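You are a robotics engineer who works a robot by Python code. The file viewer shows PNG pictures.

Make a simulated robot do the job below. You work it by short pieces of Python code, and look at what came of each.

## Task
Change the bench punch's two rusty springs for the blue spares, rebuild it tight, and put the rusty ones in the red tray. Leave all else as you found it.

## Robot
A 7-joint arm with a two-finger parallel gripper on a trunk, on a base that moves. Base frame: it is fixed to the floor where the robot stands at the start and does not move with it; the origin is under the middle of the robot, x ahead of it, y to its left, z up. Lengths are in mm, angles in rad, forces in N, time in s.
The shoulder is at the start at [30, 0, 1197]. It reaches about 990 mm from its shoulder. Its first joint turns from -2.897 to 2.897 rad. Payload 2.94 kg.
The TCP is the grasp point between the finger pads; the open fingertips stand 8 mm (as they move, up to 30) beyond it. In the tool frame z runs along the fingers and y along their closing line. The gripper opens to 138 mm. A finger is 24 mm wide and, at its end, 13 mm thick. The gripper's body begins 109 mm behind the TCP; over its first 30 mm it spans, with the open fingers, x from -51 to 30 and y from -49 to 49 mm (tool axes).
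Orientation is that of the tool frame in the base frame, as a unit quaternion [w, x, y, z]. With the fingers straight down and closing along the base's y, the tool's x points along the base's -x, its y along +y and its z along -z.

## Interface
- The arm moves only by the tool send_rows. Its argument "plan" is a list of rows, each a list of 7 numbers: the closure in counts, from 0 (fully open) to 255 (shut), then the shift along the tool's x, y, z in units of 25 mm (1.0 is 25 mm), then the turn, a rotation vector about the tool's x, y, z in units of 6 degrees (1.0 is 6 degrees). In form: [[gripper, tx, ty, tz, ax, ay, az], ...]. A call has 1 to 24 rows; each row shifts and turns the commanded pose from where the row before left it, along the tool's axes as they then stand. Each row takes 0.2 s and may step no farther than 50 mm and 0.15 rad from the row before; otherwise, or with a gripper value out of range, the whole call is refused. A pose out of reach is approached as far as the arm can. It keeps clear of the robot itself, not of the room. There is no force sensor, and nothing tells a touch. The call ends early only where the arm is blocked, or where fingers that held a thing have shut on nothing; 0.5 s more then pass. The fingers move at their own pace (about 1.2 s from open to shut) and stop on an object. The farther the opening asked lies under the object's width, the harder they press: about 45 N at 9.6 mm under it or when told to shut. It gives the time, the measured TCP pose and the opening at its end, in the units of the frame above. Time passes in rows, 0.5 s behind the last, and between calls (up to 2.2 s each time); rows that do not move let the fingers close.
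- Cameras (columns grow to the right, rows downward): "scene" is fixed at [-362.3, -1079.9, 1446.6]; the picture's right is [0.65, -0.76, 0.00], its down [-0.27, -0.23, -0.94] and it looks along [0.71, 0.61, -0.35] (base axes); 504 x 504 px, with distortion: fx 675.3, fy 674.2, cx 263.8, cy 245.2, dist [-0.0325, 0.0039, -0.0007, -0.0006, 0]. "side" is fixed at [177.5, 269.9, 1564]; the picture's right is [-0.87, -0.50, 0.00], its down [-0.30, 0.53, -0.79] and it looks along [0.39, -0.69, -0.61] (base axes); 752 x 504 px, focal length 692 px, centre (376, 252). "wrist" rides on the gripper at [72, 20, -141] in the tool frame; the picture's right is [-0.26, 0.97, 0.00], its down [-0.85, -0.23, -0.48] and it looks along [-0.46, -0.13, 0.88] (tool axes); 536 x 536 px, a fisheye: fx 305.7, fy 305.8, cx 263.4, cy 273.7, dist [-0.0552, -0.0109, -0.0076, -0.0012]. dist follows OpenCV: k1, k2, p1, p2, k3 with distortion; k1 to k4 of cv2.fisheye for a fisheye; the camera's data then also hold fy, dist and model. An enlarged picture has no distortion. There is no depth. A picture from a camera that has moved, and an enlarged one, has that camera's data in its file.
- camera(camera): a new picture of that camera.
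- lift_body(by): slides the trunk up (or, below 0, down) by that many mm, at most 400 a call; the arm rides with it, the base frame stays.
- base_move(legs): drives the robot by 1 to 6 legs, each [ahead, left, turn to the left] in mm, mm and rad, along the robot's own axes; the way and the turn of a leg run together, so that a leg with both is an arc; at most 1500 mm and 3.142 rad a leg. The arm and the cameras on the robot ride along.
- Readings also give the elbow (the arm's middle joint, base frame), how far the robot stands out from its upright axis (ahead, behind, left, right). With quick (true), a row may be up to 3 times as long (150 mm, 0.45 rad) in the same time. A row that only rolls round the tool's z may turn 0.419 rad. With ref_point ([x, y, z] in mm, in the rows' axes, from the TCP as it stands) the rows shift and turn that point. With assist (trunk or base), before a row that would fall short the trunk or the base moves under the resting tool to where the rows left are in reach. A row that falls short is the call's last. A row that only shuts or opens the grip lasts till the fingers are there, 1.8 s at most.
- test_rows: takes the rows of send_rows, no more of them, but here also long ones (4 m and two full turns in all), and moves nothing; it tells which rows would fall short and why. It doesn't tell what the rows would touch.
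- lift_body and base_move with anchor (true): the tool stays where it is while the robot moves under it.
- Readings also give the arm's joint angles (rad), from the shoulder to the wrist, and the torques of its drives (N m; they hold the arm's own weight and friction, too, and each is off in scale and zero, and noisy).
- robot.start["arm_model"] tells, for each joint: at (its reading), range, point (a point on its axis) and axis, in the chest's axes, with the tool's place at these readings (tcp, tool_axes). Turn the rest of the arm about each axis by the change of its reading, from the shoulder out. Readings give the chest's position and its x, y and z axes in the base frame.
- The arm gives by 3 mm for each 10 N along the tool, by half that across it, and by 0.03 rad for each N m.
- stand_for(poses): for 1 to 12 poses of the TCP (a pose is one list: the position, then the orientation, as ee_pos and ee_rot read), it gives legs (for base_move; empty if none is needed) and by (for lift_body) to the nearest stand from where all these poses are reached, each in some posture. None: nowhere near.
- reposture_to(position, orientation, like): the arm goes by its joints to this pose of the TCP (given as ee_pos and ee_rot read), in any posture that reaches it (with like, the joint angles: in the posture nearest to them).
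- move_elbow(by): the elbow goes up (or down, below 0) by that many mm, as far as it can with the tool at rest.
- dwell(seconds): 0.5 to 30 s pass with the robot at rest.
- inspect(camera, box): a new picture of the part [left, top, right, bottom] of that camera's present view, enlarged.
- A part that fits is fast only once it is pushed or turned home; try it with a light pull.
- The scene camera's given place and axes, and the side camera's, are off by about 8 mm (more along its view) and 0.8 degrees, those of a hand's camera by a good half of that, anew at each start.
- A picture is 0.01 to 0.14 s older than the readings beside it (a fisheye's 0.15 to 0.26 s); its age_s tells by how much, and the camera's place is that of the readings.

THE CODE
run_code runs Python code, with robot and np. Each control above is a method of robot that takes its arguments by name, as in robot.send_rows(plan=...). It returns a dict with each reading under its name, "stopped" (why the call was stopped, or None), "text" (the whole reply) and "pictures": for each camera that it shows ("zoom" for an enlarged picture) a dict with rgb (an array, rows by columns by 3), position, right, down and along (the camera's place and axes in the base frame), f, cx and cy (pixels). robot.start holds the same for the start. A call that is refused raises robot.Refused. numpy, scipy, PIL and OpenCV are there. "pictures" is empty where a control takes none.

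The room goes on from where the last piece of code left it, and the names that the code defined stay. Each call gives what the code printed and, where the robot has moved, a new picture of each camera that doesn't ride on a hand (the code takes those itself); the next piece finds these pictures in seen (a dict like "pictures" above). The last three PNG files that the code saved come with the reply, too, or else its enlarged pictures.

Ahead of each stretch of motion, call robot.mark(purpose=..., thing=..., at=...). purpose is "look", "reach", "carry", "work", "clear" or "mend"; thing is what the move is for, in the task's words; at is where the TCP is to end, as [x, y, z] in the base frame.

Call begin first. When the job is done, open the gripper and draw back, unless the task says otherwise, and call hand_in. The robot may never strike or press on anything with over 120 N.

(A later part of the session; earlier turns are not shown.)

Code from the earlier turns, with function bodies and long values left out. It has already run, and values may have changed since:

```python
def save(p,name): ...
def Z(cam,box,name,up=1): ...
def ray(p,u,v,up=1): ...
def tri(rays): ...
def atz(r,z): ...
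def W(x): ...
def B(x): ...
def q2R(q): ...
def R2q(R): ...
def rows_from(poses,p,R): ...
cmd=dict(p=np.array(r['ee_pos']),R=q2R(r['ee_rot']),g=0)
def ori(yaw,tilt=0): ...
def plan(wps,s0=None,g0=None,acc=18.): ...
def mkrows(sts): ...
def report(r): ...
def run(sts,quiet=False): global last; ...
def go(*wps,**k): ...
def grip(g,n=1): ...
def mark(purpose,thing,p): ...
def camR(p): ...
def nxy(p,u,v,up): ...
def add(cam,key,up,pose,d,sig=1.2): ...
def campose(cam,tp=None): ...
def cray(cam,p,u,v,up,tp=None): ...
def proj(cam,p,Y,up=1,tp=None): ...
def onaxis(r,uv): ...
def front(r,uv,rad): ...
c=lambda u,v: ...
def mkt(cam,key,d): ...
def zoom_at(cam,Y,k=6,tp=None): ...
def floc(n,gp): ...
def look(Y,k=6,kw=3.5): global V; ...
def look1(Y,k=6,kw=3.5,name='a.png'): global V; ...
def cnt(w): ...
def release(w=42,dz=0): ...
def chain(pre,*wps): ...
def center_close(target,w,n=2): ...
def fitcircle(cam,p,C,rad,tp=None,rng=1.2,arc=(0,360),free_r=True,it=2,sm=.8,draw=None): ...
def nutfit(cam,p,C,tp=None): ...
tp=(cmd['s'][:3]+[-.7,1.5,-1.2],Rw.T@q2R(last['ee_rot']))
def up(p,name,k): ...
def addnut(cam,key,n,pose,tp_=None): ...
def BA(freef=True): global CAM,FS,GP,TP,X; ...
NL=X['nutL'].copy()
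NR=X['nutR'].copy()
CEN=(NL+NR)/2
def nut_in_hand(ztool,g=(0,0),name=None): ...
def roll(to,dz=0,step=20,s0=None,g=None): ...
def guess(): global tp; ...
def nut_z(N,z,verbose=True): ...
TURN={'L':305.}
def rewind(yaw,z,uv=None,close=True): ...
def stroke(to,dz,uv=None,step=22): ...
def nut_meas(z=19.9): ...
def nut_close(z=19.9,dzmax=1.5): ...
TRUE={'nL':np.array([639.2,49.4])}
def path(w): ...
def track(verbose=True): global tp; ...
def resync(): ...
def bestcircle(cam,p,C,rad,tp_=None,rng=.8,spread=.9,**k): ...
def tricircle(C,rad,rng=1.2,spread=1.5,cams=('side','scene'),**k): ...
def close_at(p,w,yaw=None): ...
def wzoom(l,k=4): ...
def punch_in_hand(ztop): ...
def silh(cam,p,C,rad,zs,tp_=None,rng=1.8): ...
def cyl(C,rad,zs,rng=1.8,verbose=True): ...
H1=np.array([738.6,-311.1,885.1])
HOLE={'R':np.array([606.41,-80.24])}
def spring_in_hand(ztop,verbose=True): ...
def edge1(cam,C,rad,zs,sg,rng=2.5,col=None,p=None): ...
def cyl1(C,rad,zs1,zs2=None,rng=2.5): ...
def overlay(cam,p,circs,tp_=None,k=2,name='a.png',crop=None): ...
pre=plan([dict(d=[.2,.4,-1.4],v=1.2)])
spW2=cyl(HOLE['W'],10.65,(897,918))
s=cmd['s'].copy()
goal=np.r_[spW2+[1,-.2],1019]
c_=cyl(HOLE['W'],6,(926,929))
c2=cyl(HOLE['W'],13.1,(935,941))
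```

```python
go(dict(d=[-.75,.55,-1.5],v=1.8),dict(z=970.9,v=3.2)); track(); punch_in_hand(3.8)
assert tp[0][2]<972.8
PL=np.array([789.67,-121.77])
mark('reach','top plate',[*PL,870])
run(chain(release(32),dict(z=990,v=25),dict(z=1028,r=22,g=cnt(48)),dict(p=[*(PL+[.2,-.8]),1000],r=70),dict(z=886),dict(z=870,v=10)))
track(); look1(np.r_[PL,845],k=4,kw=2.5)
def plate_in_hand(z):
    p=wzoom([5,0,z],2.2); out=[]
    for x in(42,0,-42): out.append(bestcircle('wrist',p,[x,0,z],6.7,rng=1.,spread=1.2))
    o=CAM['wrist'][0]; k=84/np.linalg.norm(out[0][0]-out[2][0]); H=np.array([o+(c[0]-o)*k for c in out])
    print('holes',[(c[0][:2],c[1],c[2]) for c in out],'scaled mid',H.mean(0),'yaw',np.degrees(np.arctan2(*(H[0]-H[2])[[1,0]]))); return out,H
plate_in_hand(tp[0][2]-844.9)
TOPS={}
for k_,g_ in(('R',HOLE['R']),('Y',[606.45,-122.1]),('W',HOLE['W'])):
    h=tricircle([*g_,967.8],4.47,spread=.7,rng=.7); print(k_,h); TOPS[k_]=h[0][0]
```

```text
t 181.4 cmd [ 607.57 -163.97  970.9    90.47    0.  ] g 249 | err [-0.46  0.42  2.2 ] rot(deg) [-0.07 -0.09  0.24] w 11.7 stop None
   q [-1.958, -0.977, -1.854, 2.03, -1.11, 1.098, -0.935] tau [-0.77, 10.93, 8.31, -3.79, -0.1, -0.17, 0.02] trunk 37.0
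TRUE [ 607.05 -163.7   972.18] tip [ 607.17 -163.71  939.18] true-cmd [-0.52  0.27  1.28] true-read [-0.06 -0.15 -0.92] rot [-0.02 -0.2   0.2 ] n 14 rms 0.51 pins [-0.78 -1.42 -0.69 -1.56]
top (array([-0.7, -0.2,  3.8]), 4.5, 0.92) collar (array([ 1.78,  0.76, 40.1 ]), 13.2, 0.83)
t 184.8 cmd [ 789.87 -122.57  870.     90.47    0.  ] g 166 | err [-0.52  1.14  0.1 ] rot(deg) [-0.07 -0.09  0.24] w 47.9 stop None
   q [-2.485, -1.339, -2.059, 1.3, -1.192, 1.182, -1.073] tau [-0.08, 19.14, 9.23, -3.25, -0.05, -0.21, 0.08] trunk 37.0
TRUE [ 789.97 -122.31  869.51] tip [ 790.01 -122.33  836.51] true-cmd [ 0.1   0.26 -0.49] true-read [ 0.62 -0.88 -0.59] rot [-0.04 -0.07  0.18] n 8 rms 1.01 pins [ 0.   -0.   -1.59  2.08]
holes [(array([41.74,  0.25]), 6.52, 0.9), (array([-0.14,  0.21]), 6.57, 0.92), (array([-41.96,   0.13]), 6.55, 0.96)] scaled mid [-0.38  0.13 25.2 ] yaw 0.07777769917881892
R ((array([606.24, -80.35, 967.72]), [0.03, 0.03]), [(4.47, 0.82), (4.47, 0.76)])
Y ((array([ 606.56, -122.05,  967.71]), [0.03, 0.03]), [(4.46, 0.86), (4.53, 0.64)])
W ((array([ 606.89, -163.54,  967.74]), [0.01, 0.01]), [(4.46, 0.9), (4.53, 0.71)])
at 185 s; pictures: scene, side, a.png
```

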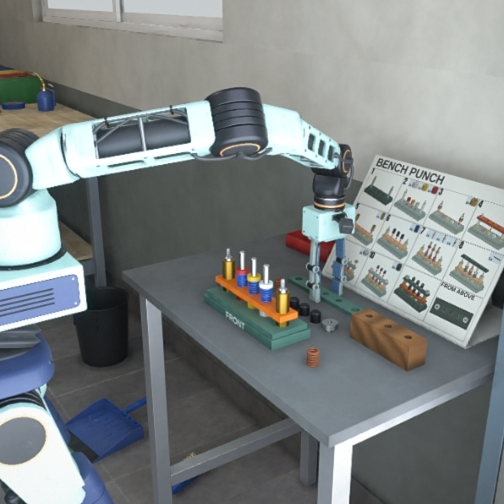

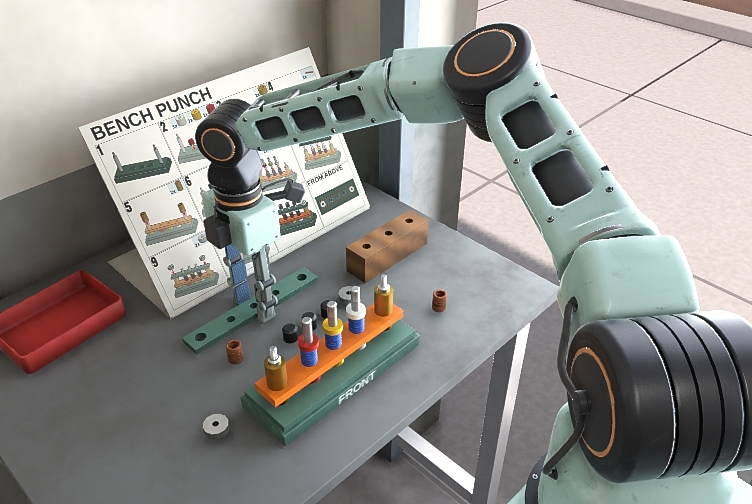

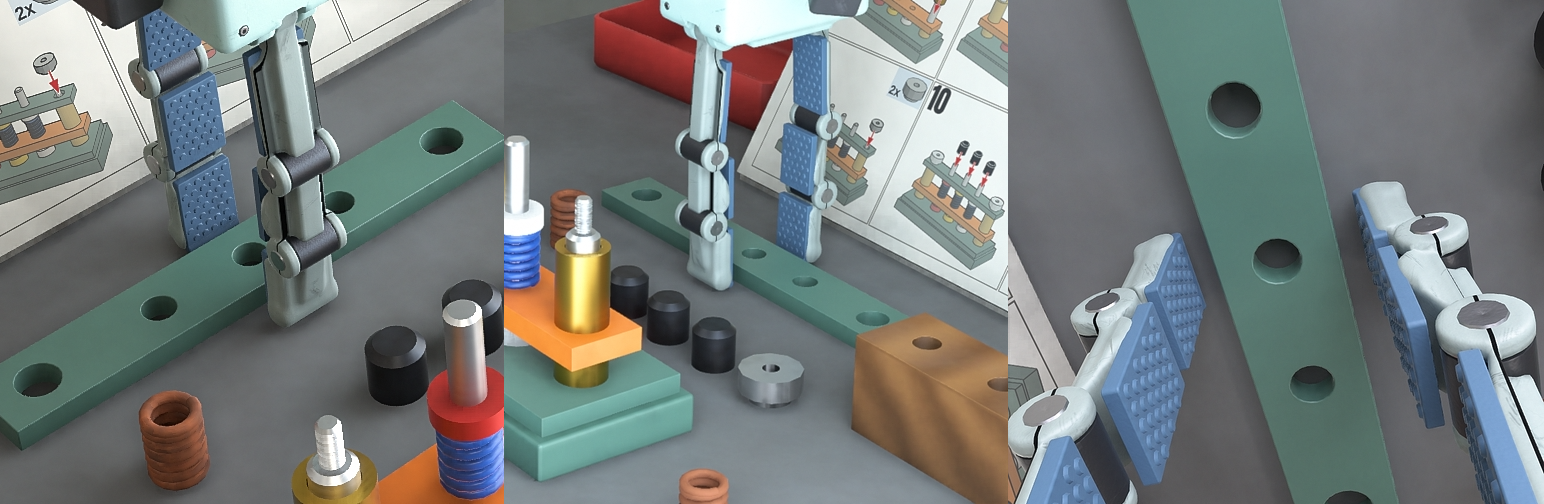

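```python
s=cmd['s'].copy(); s[:3]+=[-.3,.3,0]; run([(s,cnt(23.5))]*2)
TGT=np.mean([TOPS[k][:2] for k in TOPS],0); print(TGT)
goal=np.r_[TGT+[.8,0],1004]
mark('carry','top plate',goal)
go(dict(d=[0,0,15],v=14),dict(z=1030,r=70),dict(p=[*goal[:2],1030],yaw=90.3,r=18),dict(p=goal+[0,0,8],v=20),dict(p=goal,v=5))
track(); plate_in_hand(24.7)
def plate_pose(z):
    a=tricircle([NL[0]-.2,NL[1],z],8.5,spread=.9,rng=1); b=tricircle([NR[0]-.2,NR[1],z],8.5,spread=.9,rng=1); print(a,b,sep='\n')
    A,B_=a[0][0],b[0][0]; d=A-B_; print('centre',(A+B_)/2,'yaw',np.degrees(np.arctan2(-d[0],d[1])),'slope',np.degrees(d[2]/d[1])); return A,B_
plate_pose(tp[0][2]-24.7)
print('studs',tricircle([*NL[:2],933],13.05,spread=.6,rng=.8),cyl(NL,8,(934,938)),cyl(NR,8,(934,938)))
look(np.r_[CEN[:2],965],k=4.3,kw=2.3)
```

```text
t 185.8 cmd [ 789.57 -122.27  870.     90.47    0.  ] g 212 | err [ 1.41 -0.58  1.2 ] rot(deg) [-0.07 -0.09  0.24] w 33.7 stop None
   q [-2.484, -1.337, -2.059, 1.304, -1.192, 1.182, -1.072] tau [-0.45, 18.8, 9.37, -3.5, -0.1, -0.19, 0.1] trunk 37.0
[ 606.56 -121.98]
t 188.7 cmd [ 607.36 -121.98 1004.     90.3     0.  ] g 212 | err [-1.12  0.38 -0.2 ] rot(deg) [ 0.04 -0.32 -0.16] w 33.7 stop None
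   q [-2.002, -0.927, -1.775, 2.046, -1.044, 1.136, -0.857] tau [-0.17, 11.51, 9.06, -4.36, -0.17, -0.26, 0.14] trunk 37.0
TRUE [ 607.15 -121.67 1003.45] tip [ 607.27 -121.64  970.45] true-cmd [-0.21  0.31 -0.55] true-read [ 0.91 -0.07 -0.35] rot [ 0.05 -0.2  -0.13] n 15 rms 0.63 pins [-0.21  0.06 -0.36 -0.05]
holes [(array([42.58,  0.35]), 5.64, 0.67), (array([-0.59, -0.07]), 6.7, 0.79), (array([-42.82,  -0.22]), 6.55, 0.88)] scaled mid [ 0.93  0.35 21.97] yaw 0.3855548085666557
((array([606.68, -26.24, 978.85]), [0.09, 0.09]), [(8.52, 0.88), (8.61, 0.64)])
((array([ 607.  , -215.86,  978.66]), [0.1, 0.1]), [(8.78, 0.79), (8.5, 0.6)])
centre [ 606.84 -121.05  978.75] yaw 0.09793450436792722 slope 0.05610567987493658
cyl (934, 938) [606.19 -27.27] lat [0.08 0.03] r [7.92 7.88]
cyl (934, 938) [ 607.59 -217.02] lat [-0.1  0.1] r [7.95 8.  ]
studs ((array([606.12, -27.2 , 932.34]), [0.06, 0.06]), [(12.93, 0.9), (13.0, 0.6)]) [606.19 -27.27] [ 607.59 -217.02]
at 189 s; pictures: scene, side, a.png, b.png, c.png
```

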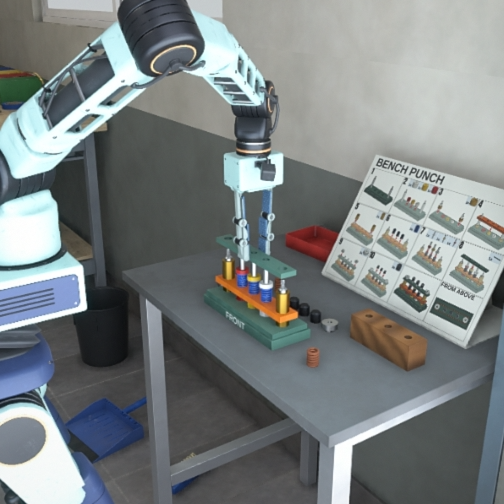

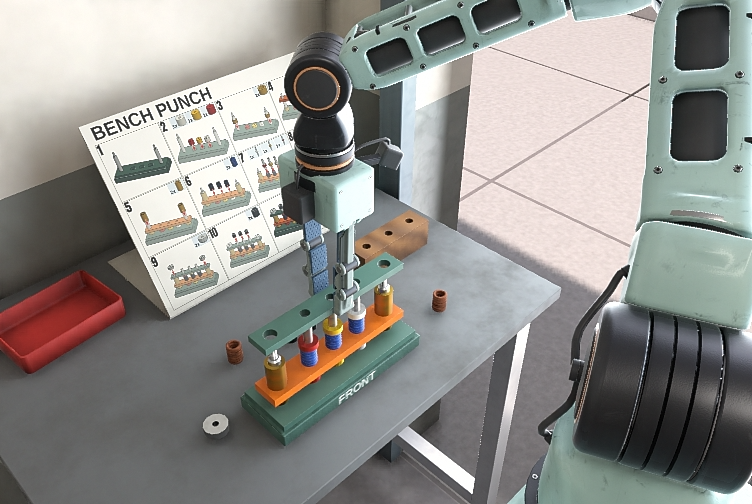

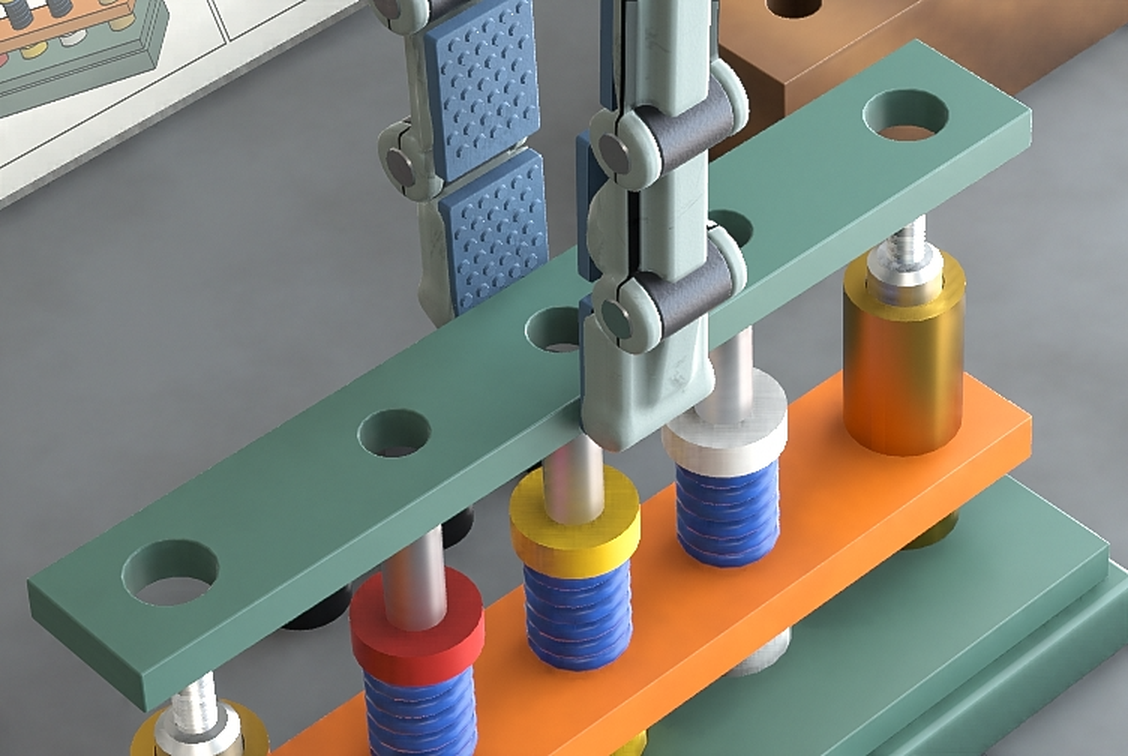

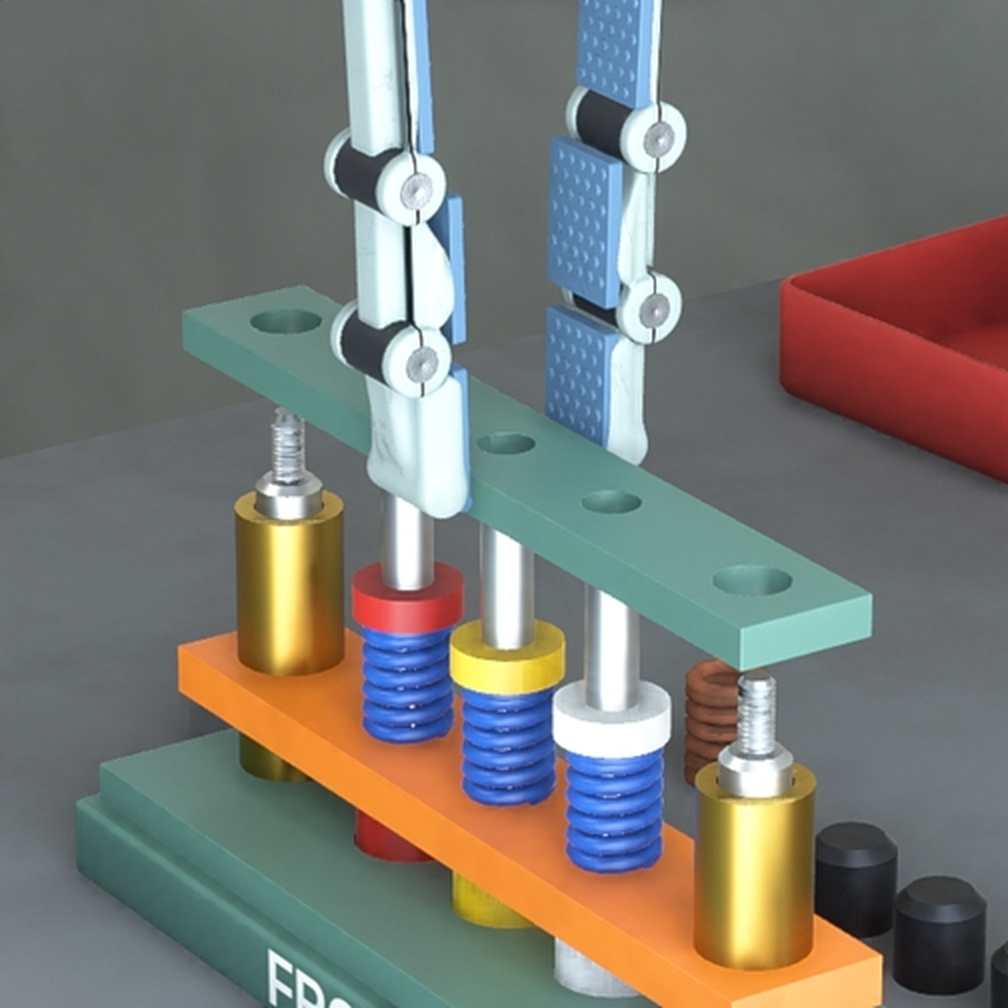

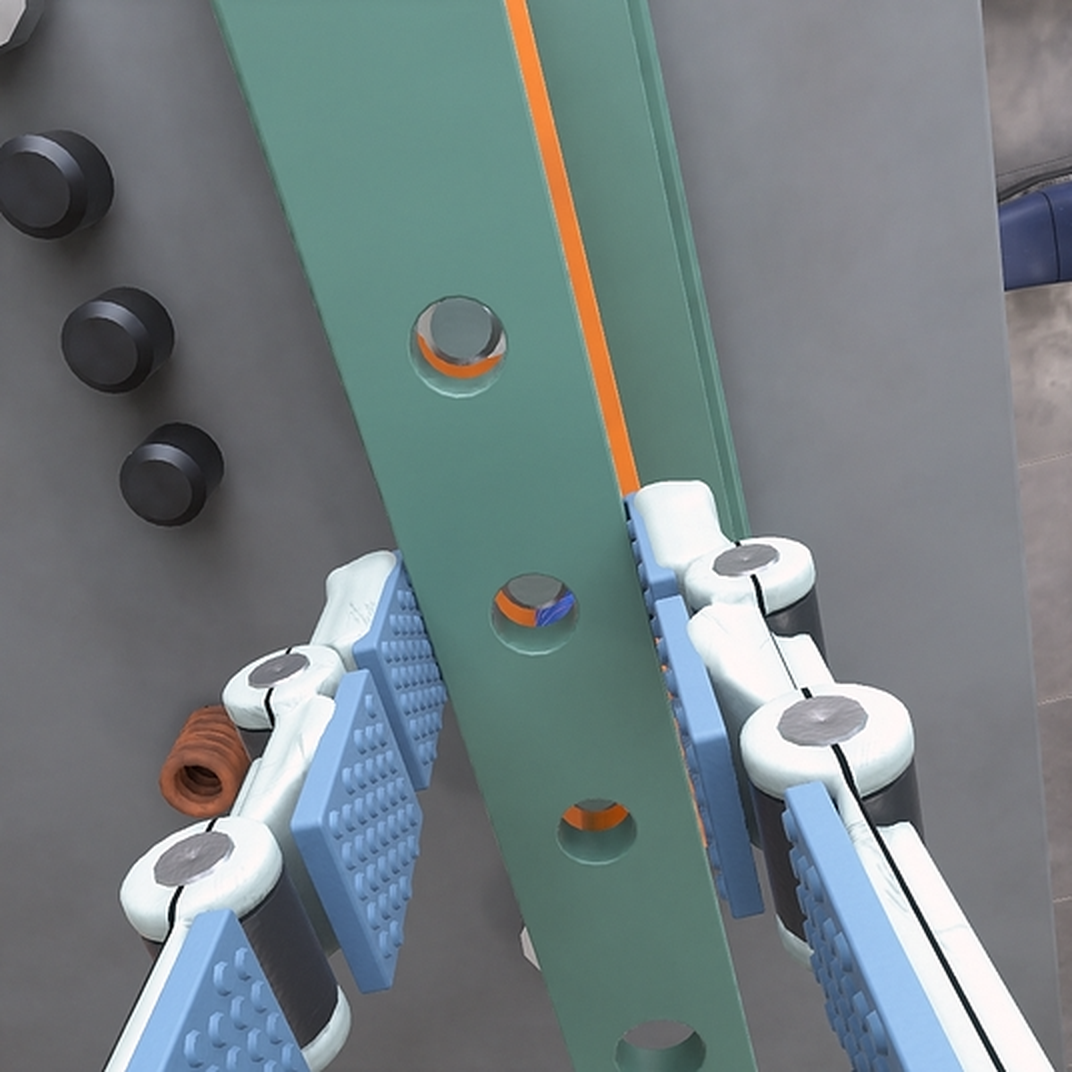

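```python
mark('carry','top plate',[*CEN[:2],967])
run(chain(plan([dict(d=[-.25,-1.,-.6],yaw=90.62,v=1.5)]),dict(d=[0,0,-5],v=2),dict(d=[.1,-.05,-21],v=6)))
track(); A,B_=plate_pose(tp[0][2]-24.7); look1(np.r_[CEN[:2],950],k=4,kw=2.5)
```

```text
t 190.6 cmd [ 607.21 -123.03  977.4    90.62    0.  ] g 212 | err [ 0.64 -0.31  0.4 ] rot(deg) [-0.12 -0.34 -0.  ] w 33.7 stop None
   q [-2.025, -0.958, -1.831, 2.061, -1.098, 1.093, -0.838] tau [-0.27, 11.15, 8.68, -3.97, -0.18, -0.16, 0.07] trunk 37.0
TRUE [ 606.55 -123.05  978.01] tip [ 606.72 -123.02  945.01] true-cmd [-0.67 -0.02  0.61] true-read [-1.31  0.29  0.21] rot [ 0.05 -0.31  0.08] n 15 rms 0.66 pins [-0.29  0.17 -0.32  0.16]
((array([605.22, -27.52, 953.34]), [0.13, 0.13]), [(8.55, 0.82), (8.48, 0.62)])
((array([ 607.19, -217.38,  953.08]), [0.01, 0.01]), [(8.57, 0.86), (8.45, 0.76)])
centre [ 606.21 -122.45  953.21] yaw 0.5948801846918926 slope 0.07995709034179457
at 191 s; pictures: scene, side, a.png
```

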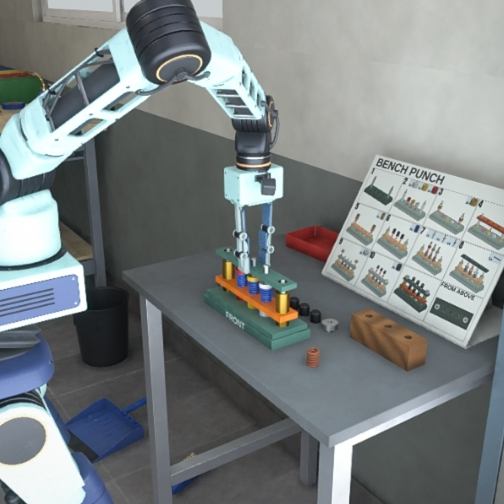

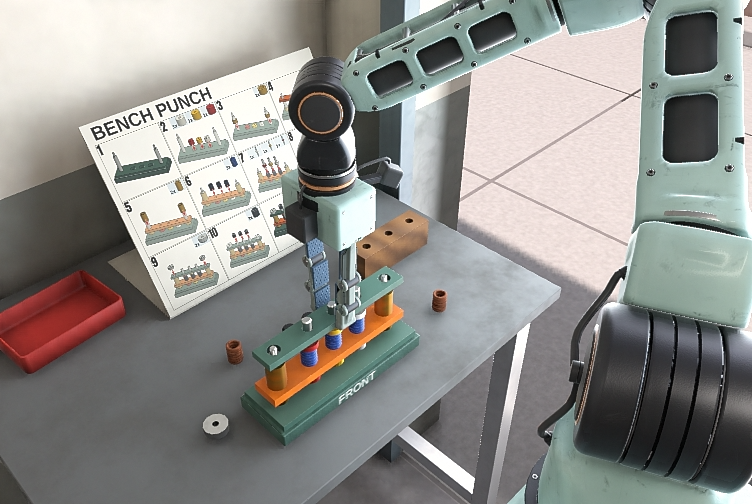

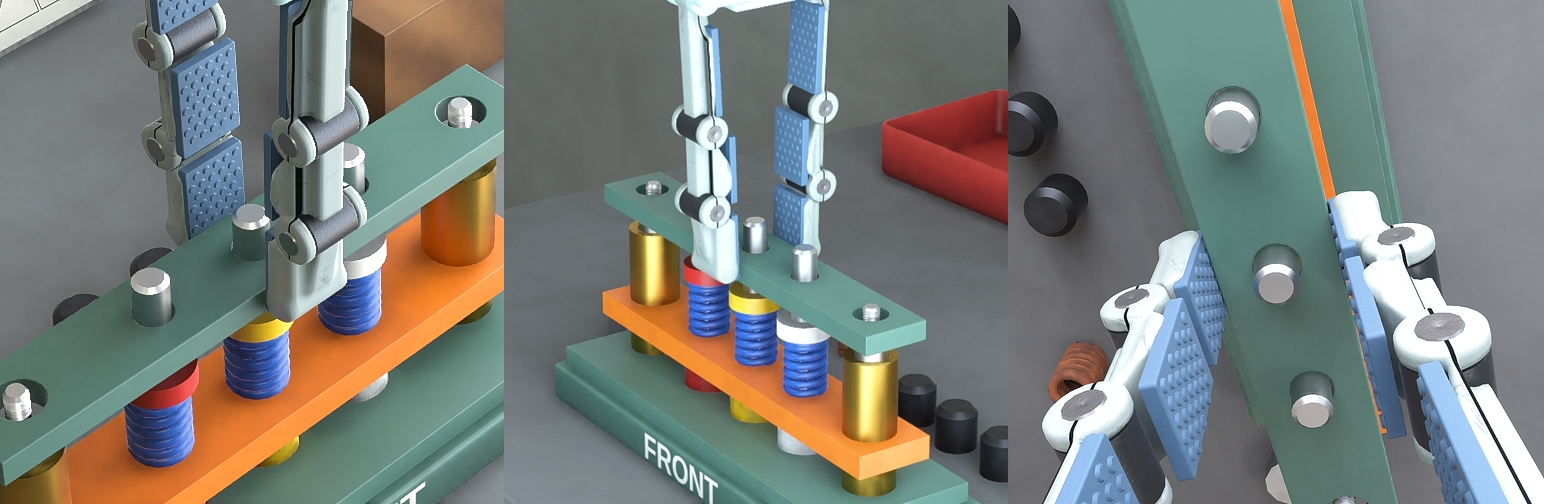

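```python
run(chain(plan([dict(d=[.65,.3,-2],yaw=90.48,v=2)]),dict(d=[0,0,-10],v=2.8)))
track(); A,B_=plate_pose(942.1); look1(np.r_[CEN[:2],940],k=4,kw=2.5)
p=zoom_at('side',np.r_[TRUE['nL'],851.7]); C=nutfit('side',p,[*TRUE['nL'],851.6]); C=nutfit('side',p,C[0]); print(C)
```

```text
t 192.1 cmd [ 607.86 -122.73  965.4    90.48    0.  ] g 212 | err [-1.11  0.03  3.1 ] rot(deg) [-0.14 -0.18  0.14] w 33.7 stop None
   q [-2.04, -0.974, -1.857, 2.061, -1.121, 1.079, -0.827] tau [-0.51, 10.54, 7.88, -3.62, -0.03, -0.33, 0.01] trunk 37.0
TRUE [ 607.04 -123.12  967.02] tip [ 607.18 -123.12  934.02] true-cmd [-0.82 -0.39  1.62] true-read [ 0.29 -0.41 -1.48] rot [-0.01 -0.25  0.22] n 14 rms 0.76 pins [-0.31  0.17 -0.37  0.24]
((array([605.89, -27.39, 942.03]), [0.14, 0.14]), [(8.37, 0.67), (8.48, 0.65)])
((array([ 607.63, -217.46,  942.28]), [0.0, 0.0]), [(8.57, 0.88), (8.46, 0.67)])
centre [ 606.76 -122.43  942.15] yaw 0.5256022639922322 slope -0.07390049406935055
(array([638.96,  48.7 , 851.6 ]), np.float64(15.51), np.float64(24.0), 1.0)
at 192 s; pictures: scene, side, a.png
```

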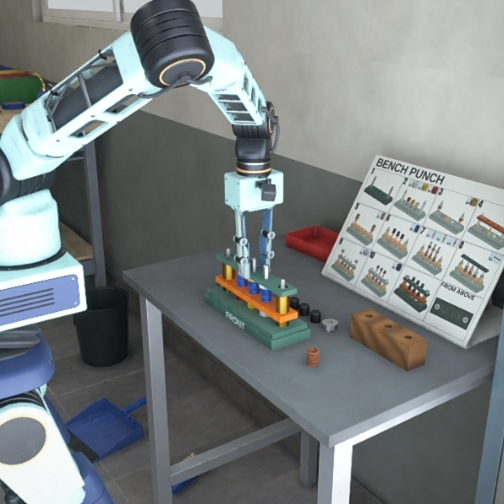

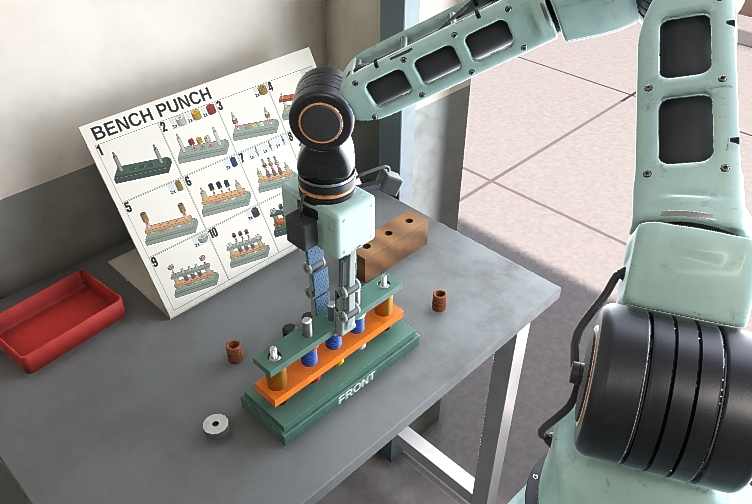

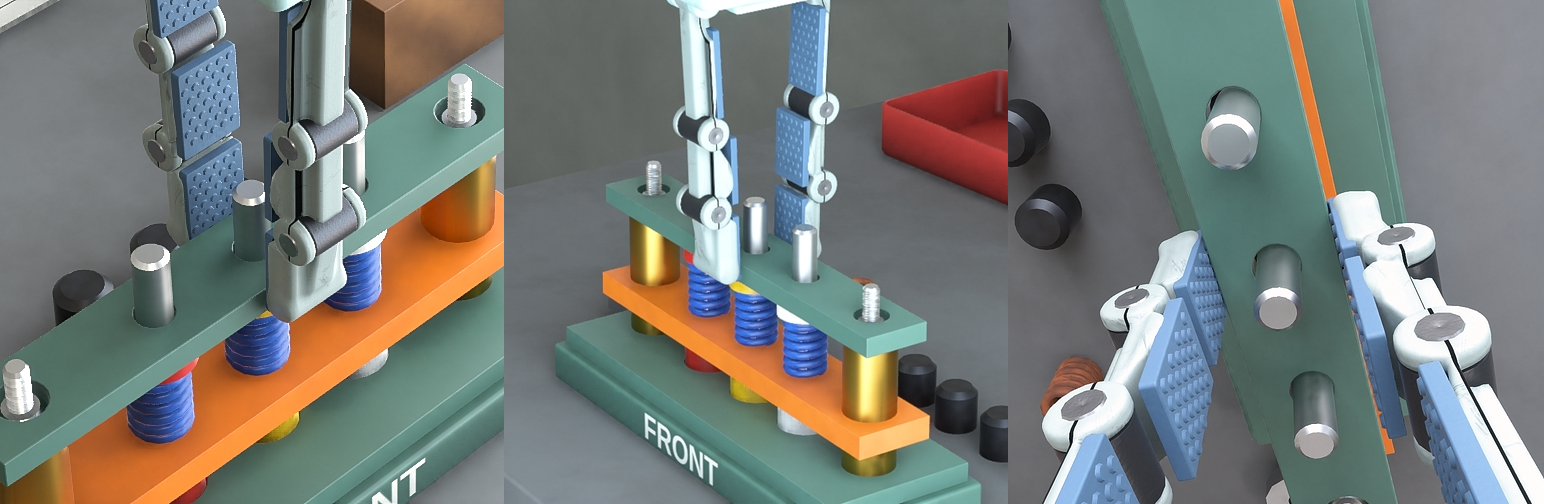

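```python
print(tricircle([*NL[:2],957],3.0,spread=.6,rng=.7))
mark('reach','left nut',[639,48.7,872])
run(chain(release(44),dict(z=990,v=25),dict(z=1028,yaw=100,r=22),dict(p=[639.8,49.2,1015],yaw=135,r=30),dict(z=886,yaw=143.8),dict(z=871.8,v=10)))
nut_close(20.3)
mark('carry','left nut',[*NL[:2],996])
go(dict(d=[0,0,20],v=18),dict(z=1015,yaw=185,r=20),dict(p=[NL[0]+.8,NL[1]+.2,1012],yaw=200,r=12),dict(z=996,v=8))
nut_meas(20.3); nut_z(NL,975.7); guess(); look(np.r_[NL[:2],962],kw=3)
```

```text
((array([606.24, -27.25, 956.66]), [0.04, 0.04]), [(2.98, 0.93), (3.04, 0.69)])
t 195.6 cmd [639.8  49.2 871.8 143.8   0. ] g 174 | err [0.91 0.81 1.1 ] rot(deg) [-0.15 -0.2  -0.35] w 43.8 stop None
   q [-2.552, -1.23, -1.99, 1.909, -1.361, 1.08, -1.311] tau [-0.38, 13.78, 9.39, -1.89, -0.08, -0.14, 0.04] trunk 37.0
nut tool [ 0.24  0.22 20.51] r 15.53 q 1.0 work off [  0.07  -0.32 -20.51] dyaw 0.4
t 196.1 cmd [639.87  48.88 871.65 144.2    0.  ] g 216 | err [0.84 1.13 1.25] rot(deg) [-0.15 -0.2  -0.23] w 30.7 stop None
   q [-2.552, -1.23, -1.988, 1.909, -1.361, 1.08, -1.319] tau [-0.22, 13.5, 9.85, -2.13, -0.05, -0.2, 0.1] trunk 37.0
t 199.0 cmd [606.97 -27.15 996.   200.     0.  ] g 216 | err [-0.46 -0.78  0.6 ] rot(deg) [-0.01 -0.36 -0.16] w 30.7 stop None
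   q [-2.192, -1.157, -1.627, 2.061, -1.229, 1.332, -2.431] tau [-0.9, 11.23, 9.51, -3.55, -0.16, -0.18, 0.1] trunk 37.0
nut tool [ 0.05 -0.21 19.88] r 15.59 q 0.8 work off [ -0.03   0.21 -19.88] dyaw 0.6
nut z,lat,r,ang,q [(975.51, -0.16, 15.45, 27.9, 0.33), (975.93, -0.34, 15.48, 20.7, 0.47)] tri [-0.02 -0.41 17.29]
at 199 s; pictures: scene, side, a.png, b.png, c.png
```

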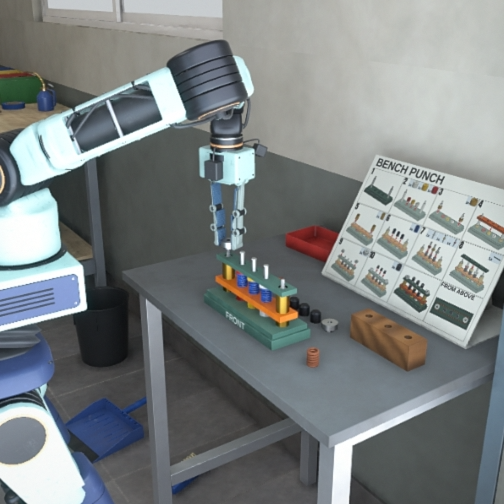

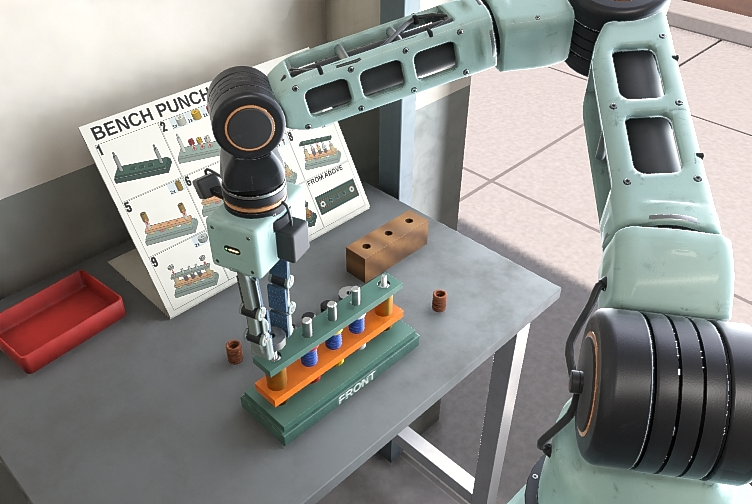

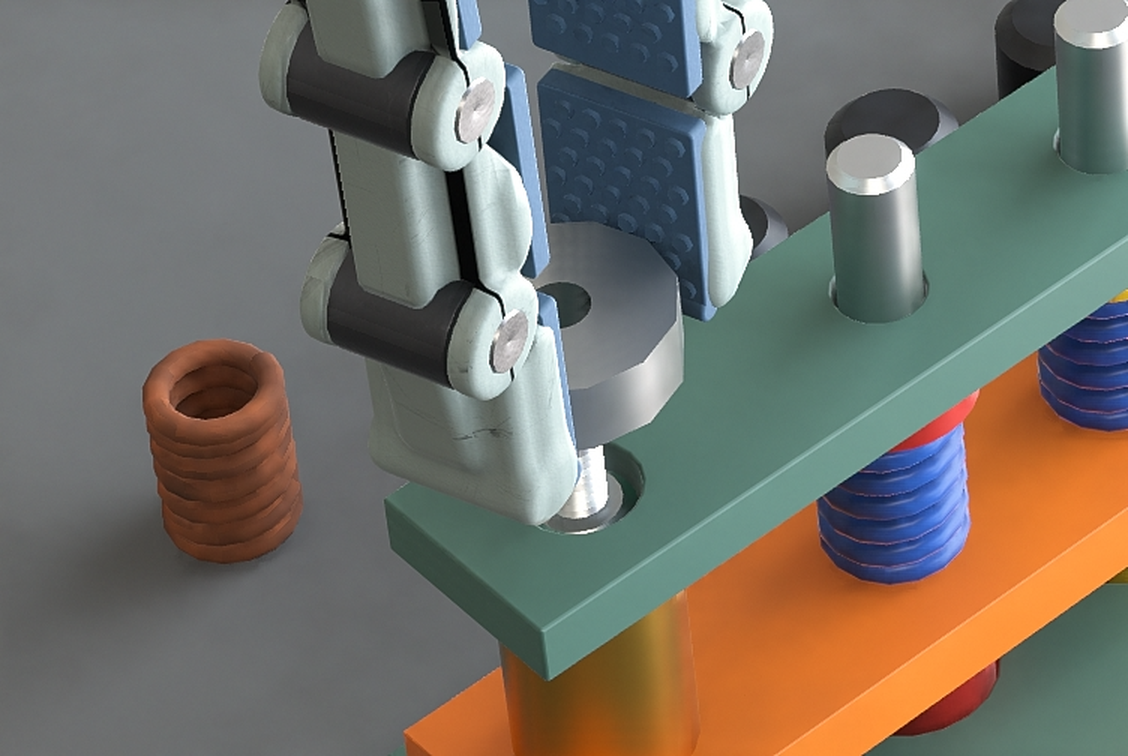

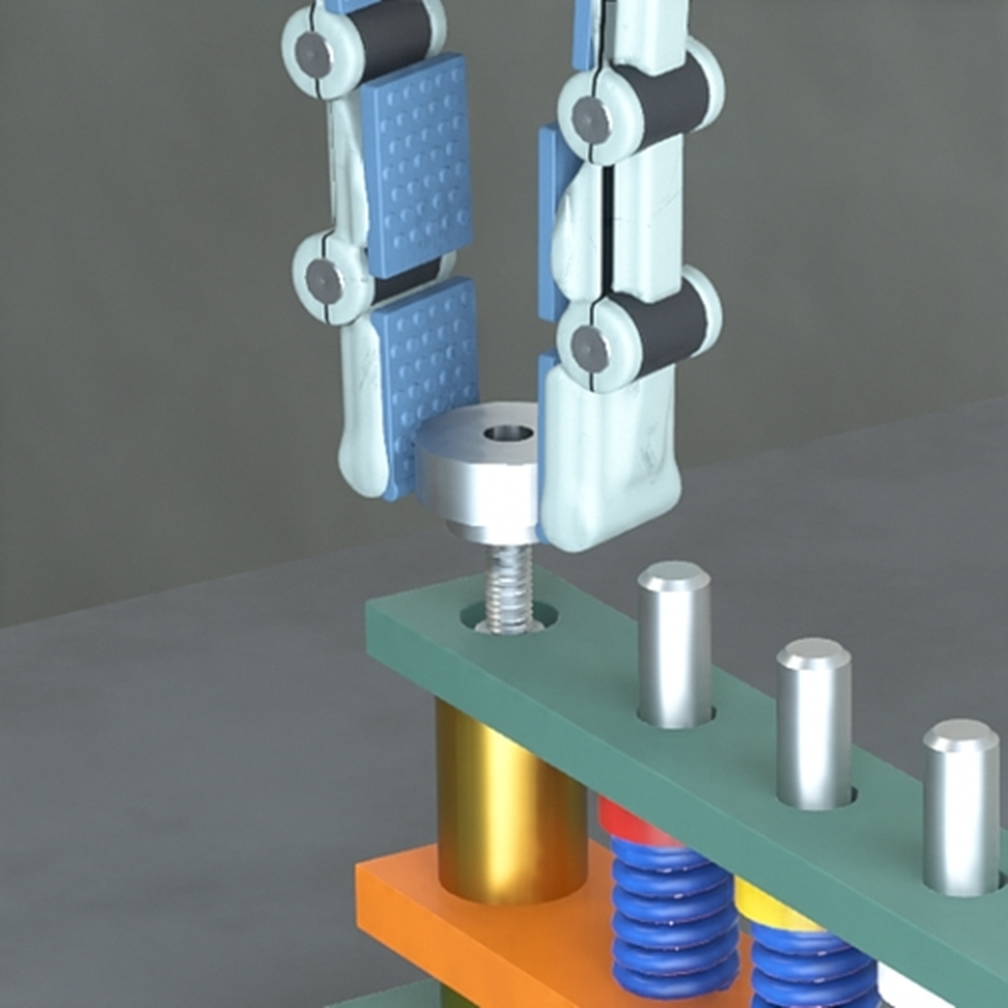

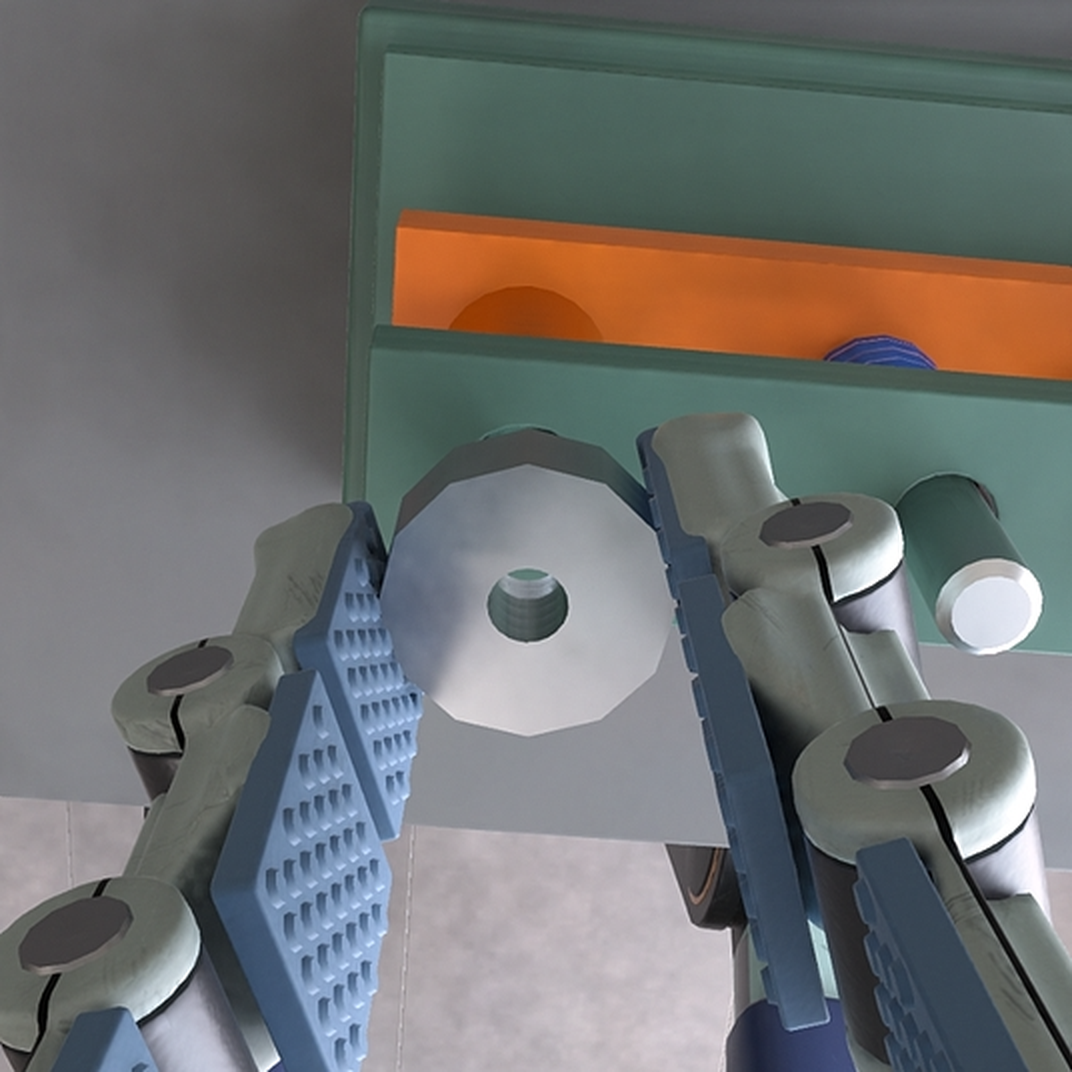

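```python
mark('carry','left nut',[*NL[:2],981])
run(chain(plan([dict(d=[.1,.45,-2],v=2)]),dict(d=[0,0,-12.7],v=3)))
nut_meas(20.3); nut_z(NL,962); guess(); look1(np.r_[NL[:2],955],kw=4)
```

```text
t 200.5 cmd [607.07 -26.7  981.3  200.     0.  ] g 216 | err [-0.29  0.81  1.9 ] rot(deg) [-0.01 -0.36 -0.28] w 30.7 stop None
   q [-2.201, -1.171, -1.656, 2.068, -1.255, 1.311, -2.419] tau [-1.63, 10.69, 8.46, -2.56, -0.05, -0.51, 0.11] trunk 37.0
nut tool [-0.   -0.22 19.99] r 15.58 q 0.82 work off [ -0.07   0.2  -19.99] dyaw 0.5
nut z,lat,r,ang,q [(962.08, 0.13, 15.49, 27.5, 0.37), (961.86, 0.01, 15.43, 21.3, 0.49)] tri [-0.11  0.09  3.67]
at 201 s; pictures: scene, side, a.png
```

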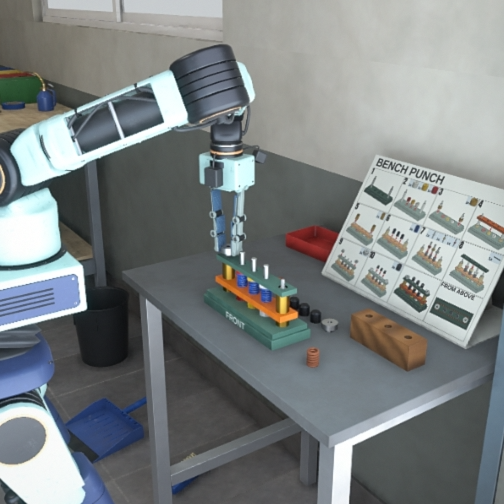

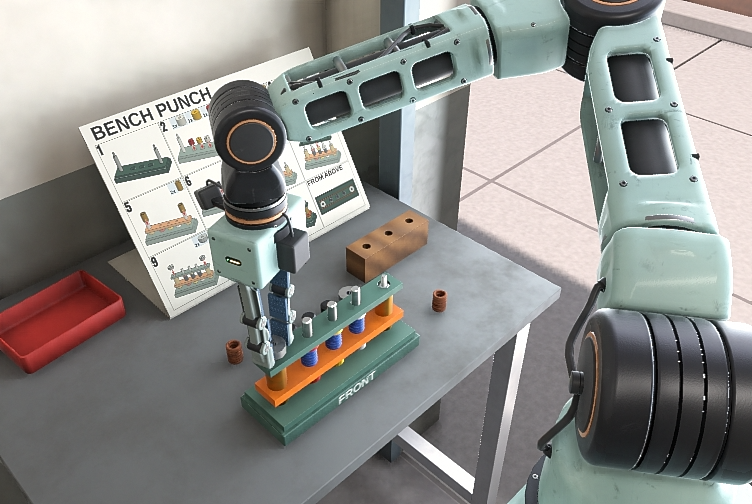

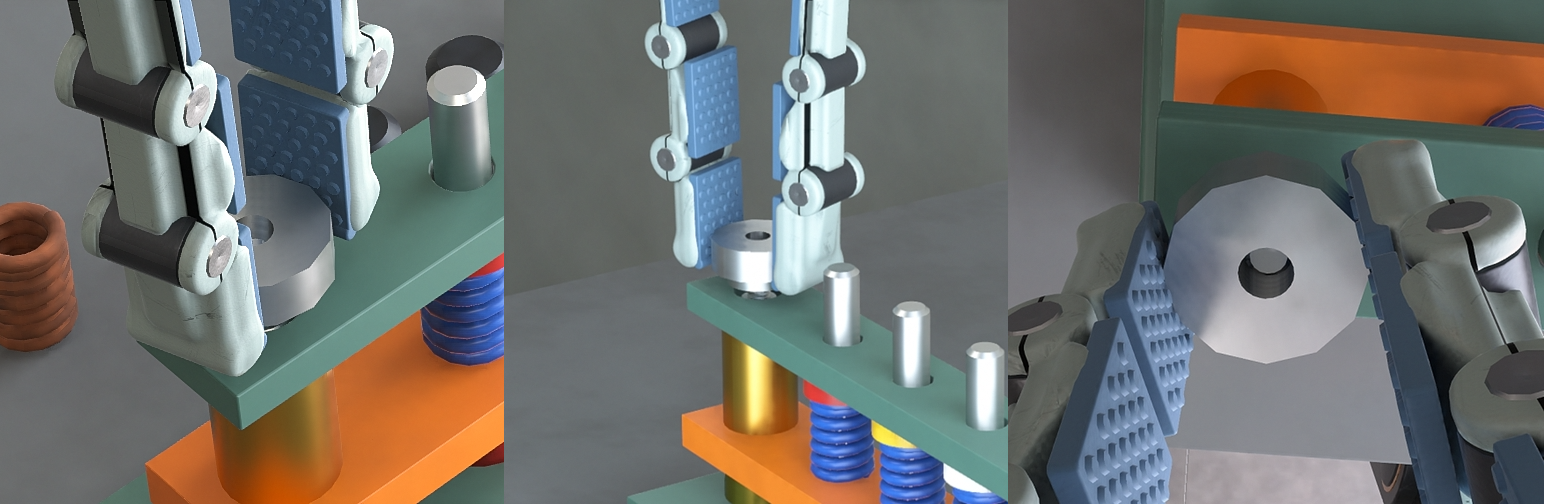

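```python
mark('work','left nut',[*NL[:2],979])
stroke(-125,-1.6,step=20); nut_z(NL,960.9); off,dy,q=nut_meas(20.3); TURN['L']=325
rewind(205+dy,cmd['s'][2]+1,close=False); nut_close(20.3); y0=cmd['s'][3]
stroke(-125,-1.15); nut_z(NL,959.8); off,dy,q=nut_meas(20.3); TURN['L']+=y0+125
guess(); look1(np.r_[NL[:2],955],kw=4); print(TURN)
```

```text
t 204.5 cmd [ 607.07  -26.7   979.7  -125.      0.  ] g 216 | err [1.26 0.1  2.2 ] rot(deg) [ 0.07 -0.09 -0.23] w 29.6 stop None
   q [-2.498, -0.6, -2.255, 2.065, -0.665, 0.787, 2.838] tau [-0.64, 8.95, 4.23, -4.26, -0.16, -0.12, 0.07] trunk 37.0
nut z,lat,r,ang,q [(961.02, 0.05, 15.42, 2.5, 0.52), (961.45, 0.19, 15.46, 3.2, 0.34)] tri [0.13 0.07 2.74]
nut tool [-0.17 -0.19 19.88] r 15.59 q 0.83 work off [ -0.25  -0.03 -19.88] dyaw 6.8
t 208.6 cmd [607.07 -26.7  980.7  211.8    0.  ] g 179 | err [1.22 0.6  1.4 ] rot(deg) [ 0.05 -0.11 -0.11] w 40.7 stop None
   q [-2.203, -1.206, -1.637, 2.065, -1.274, 1.346, -2.618] tau [-0.75, 12.17, 9.88, -2.55, -0.11, -0.3, 0.11] trunk 37.0
nut tool [-0.21  0.31 19.78] r 15.6 q 0.99 work off [ -0.02  -0.38 -19.78] dyaw 0.4
t 209.2 cmd [607.05 -27.08 981.07 212.2    0.  ] g 216 | err [1.34 0.6  1.03] rot(deg) [ 0.1   0.05 -0.04] w 31.8 stop None
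   q [-2.201, -1.206, -1.635, 2.065, -1.274, 1.346, -2.625] tau [-0.69, 11.2, 9.4, -2.49, 0.05, 0.0, 0.02] trunk 37.0
t 213.0 cmd [ 607.05  -27.08  979.92 -125.      0.  ] g 216 | err [ 0.54 -0.24  1.48] rot(deg) [-0.03 -0.16 -0.23] w 31.8 stop None
   q [-2.491, -0.606, -2.243, 2.068, -0.677, 0.787, 2.847] tau [-0.91, 10.26, 5.28, -5.36, 0.18, 0.08, 0.01] trunk 37.0
nut z,lat,r,ang,q [(959.84, 0.03, 15.48, 25.8, 0.73), (959.52, 0.1, 15.53, 25.5, 0.38)] tri [-0.01  0.16  1.35]
nut tool [-0.13 -0.14 19.88] r 15.59 q 1.0 work off [ -0.19  -0.02 -19.88] dyaw -0.6
{'L': np.float64(662.2)}
at 213 s; pictures: scene, side, a.png
```

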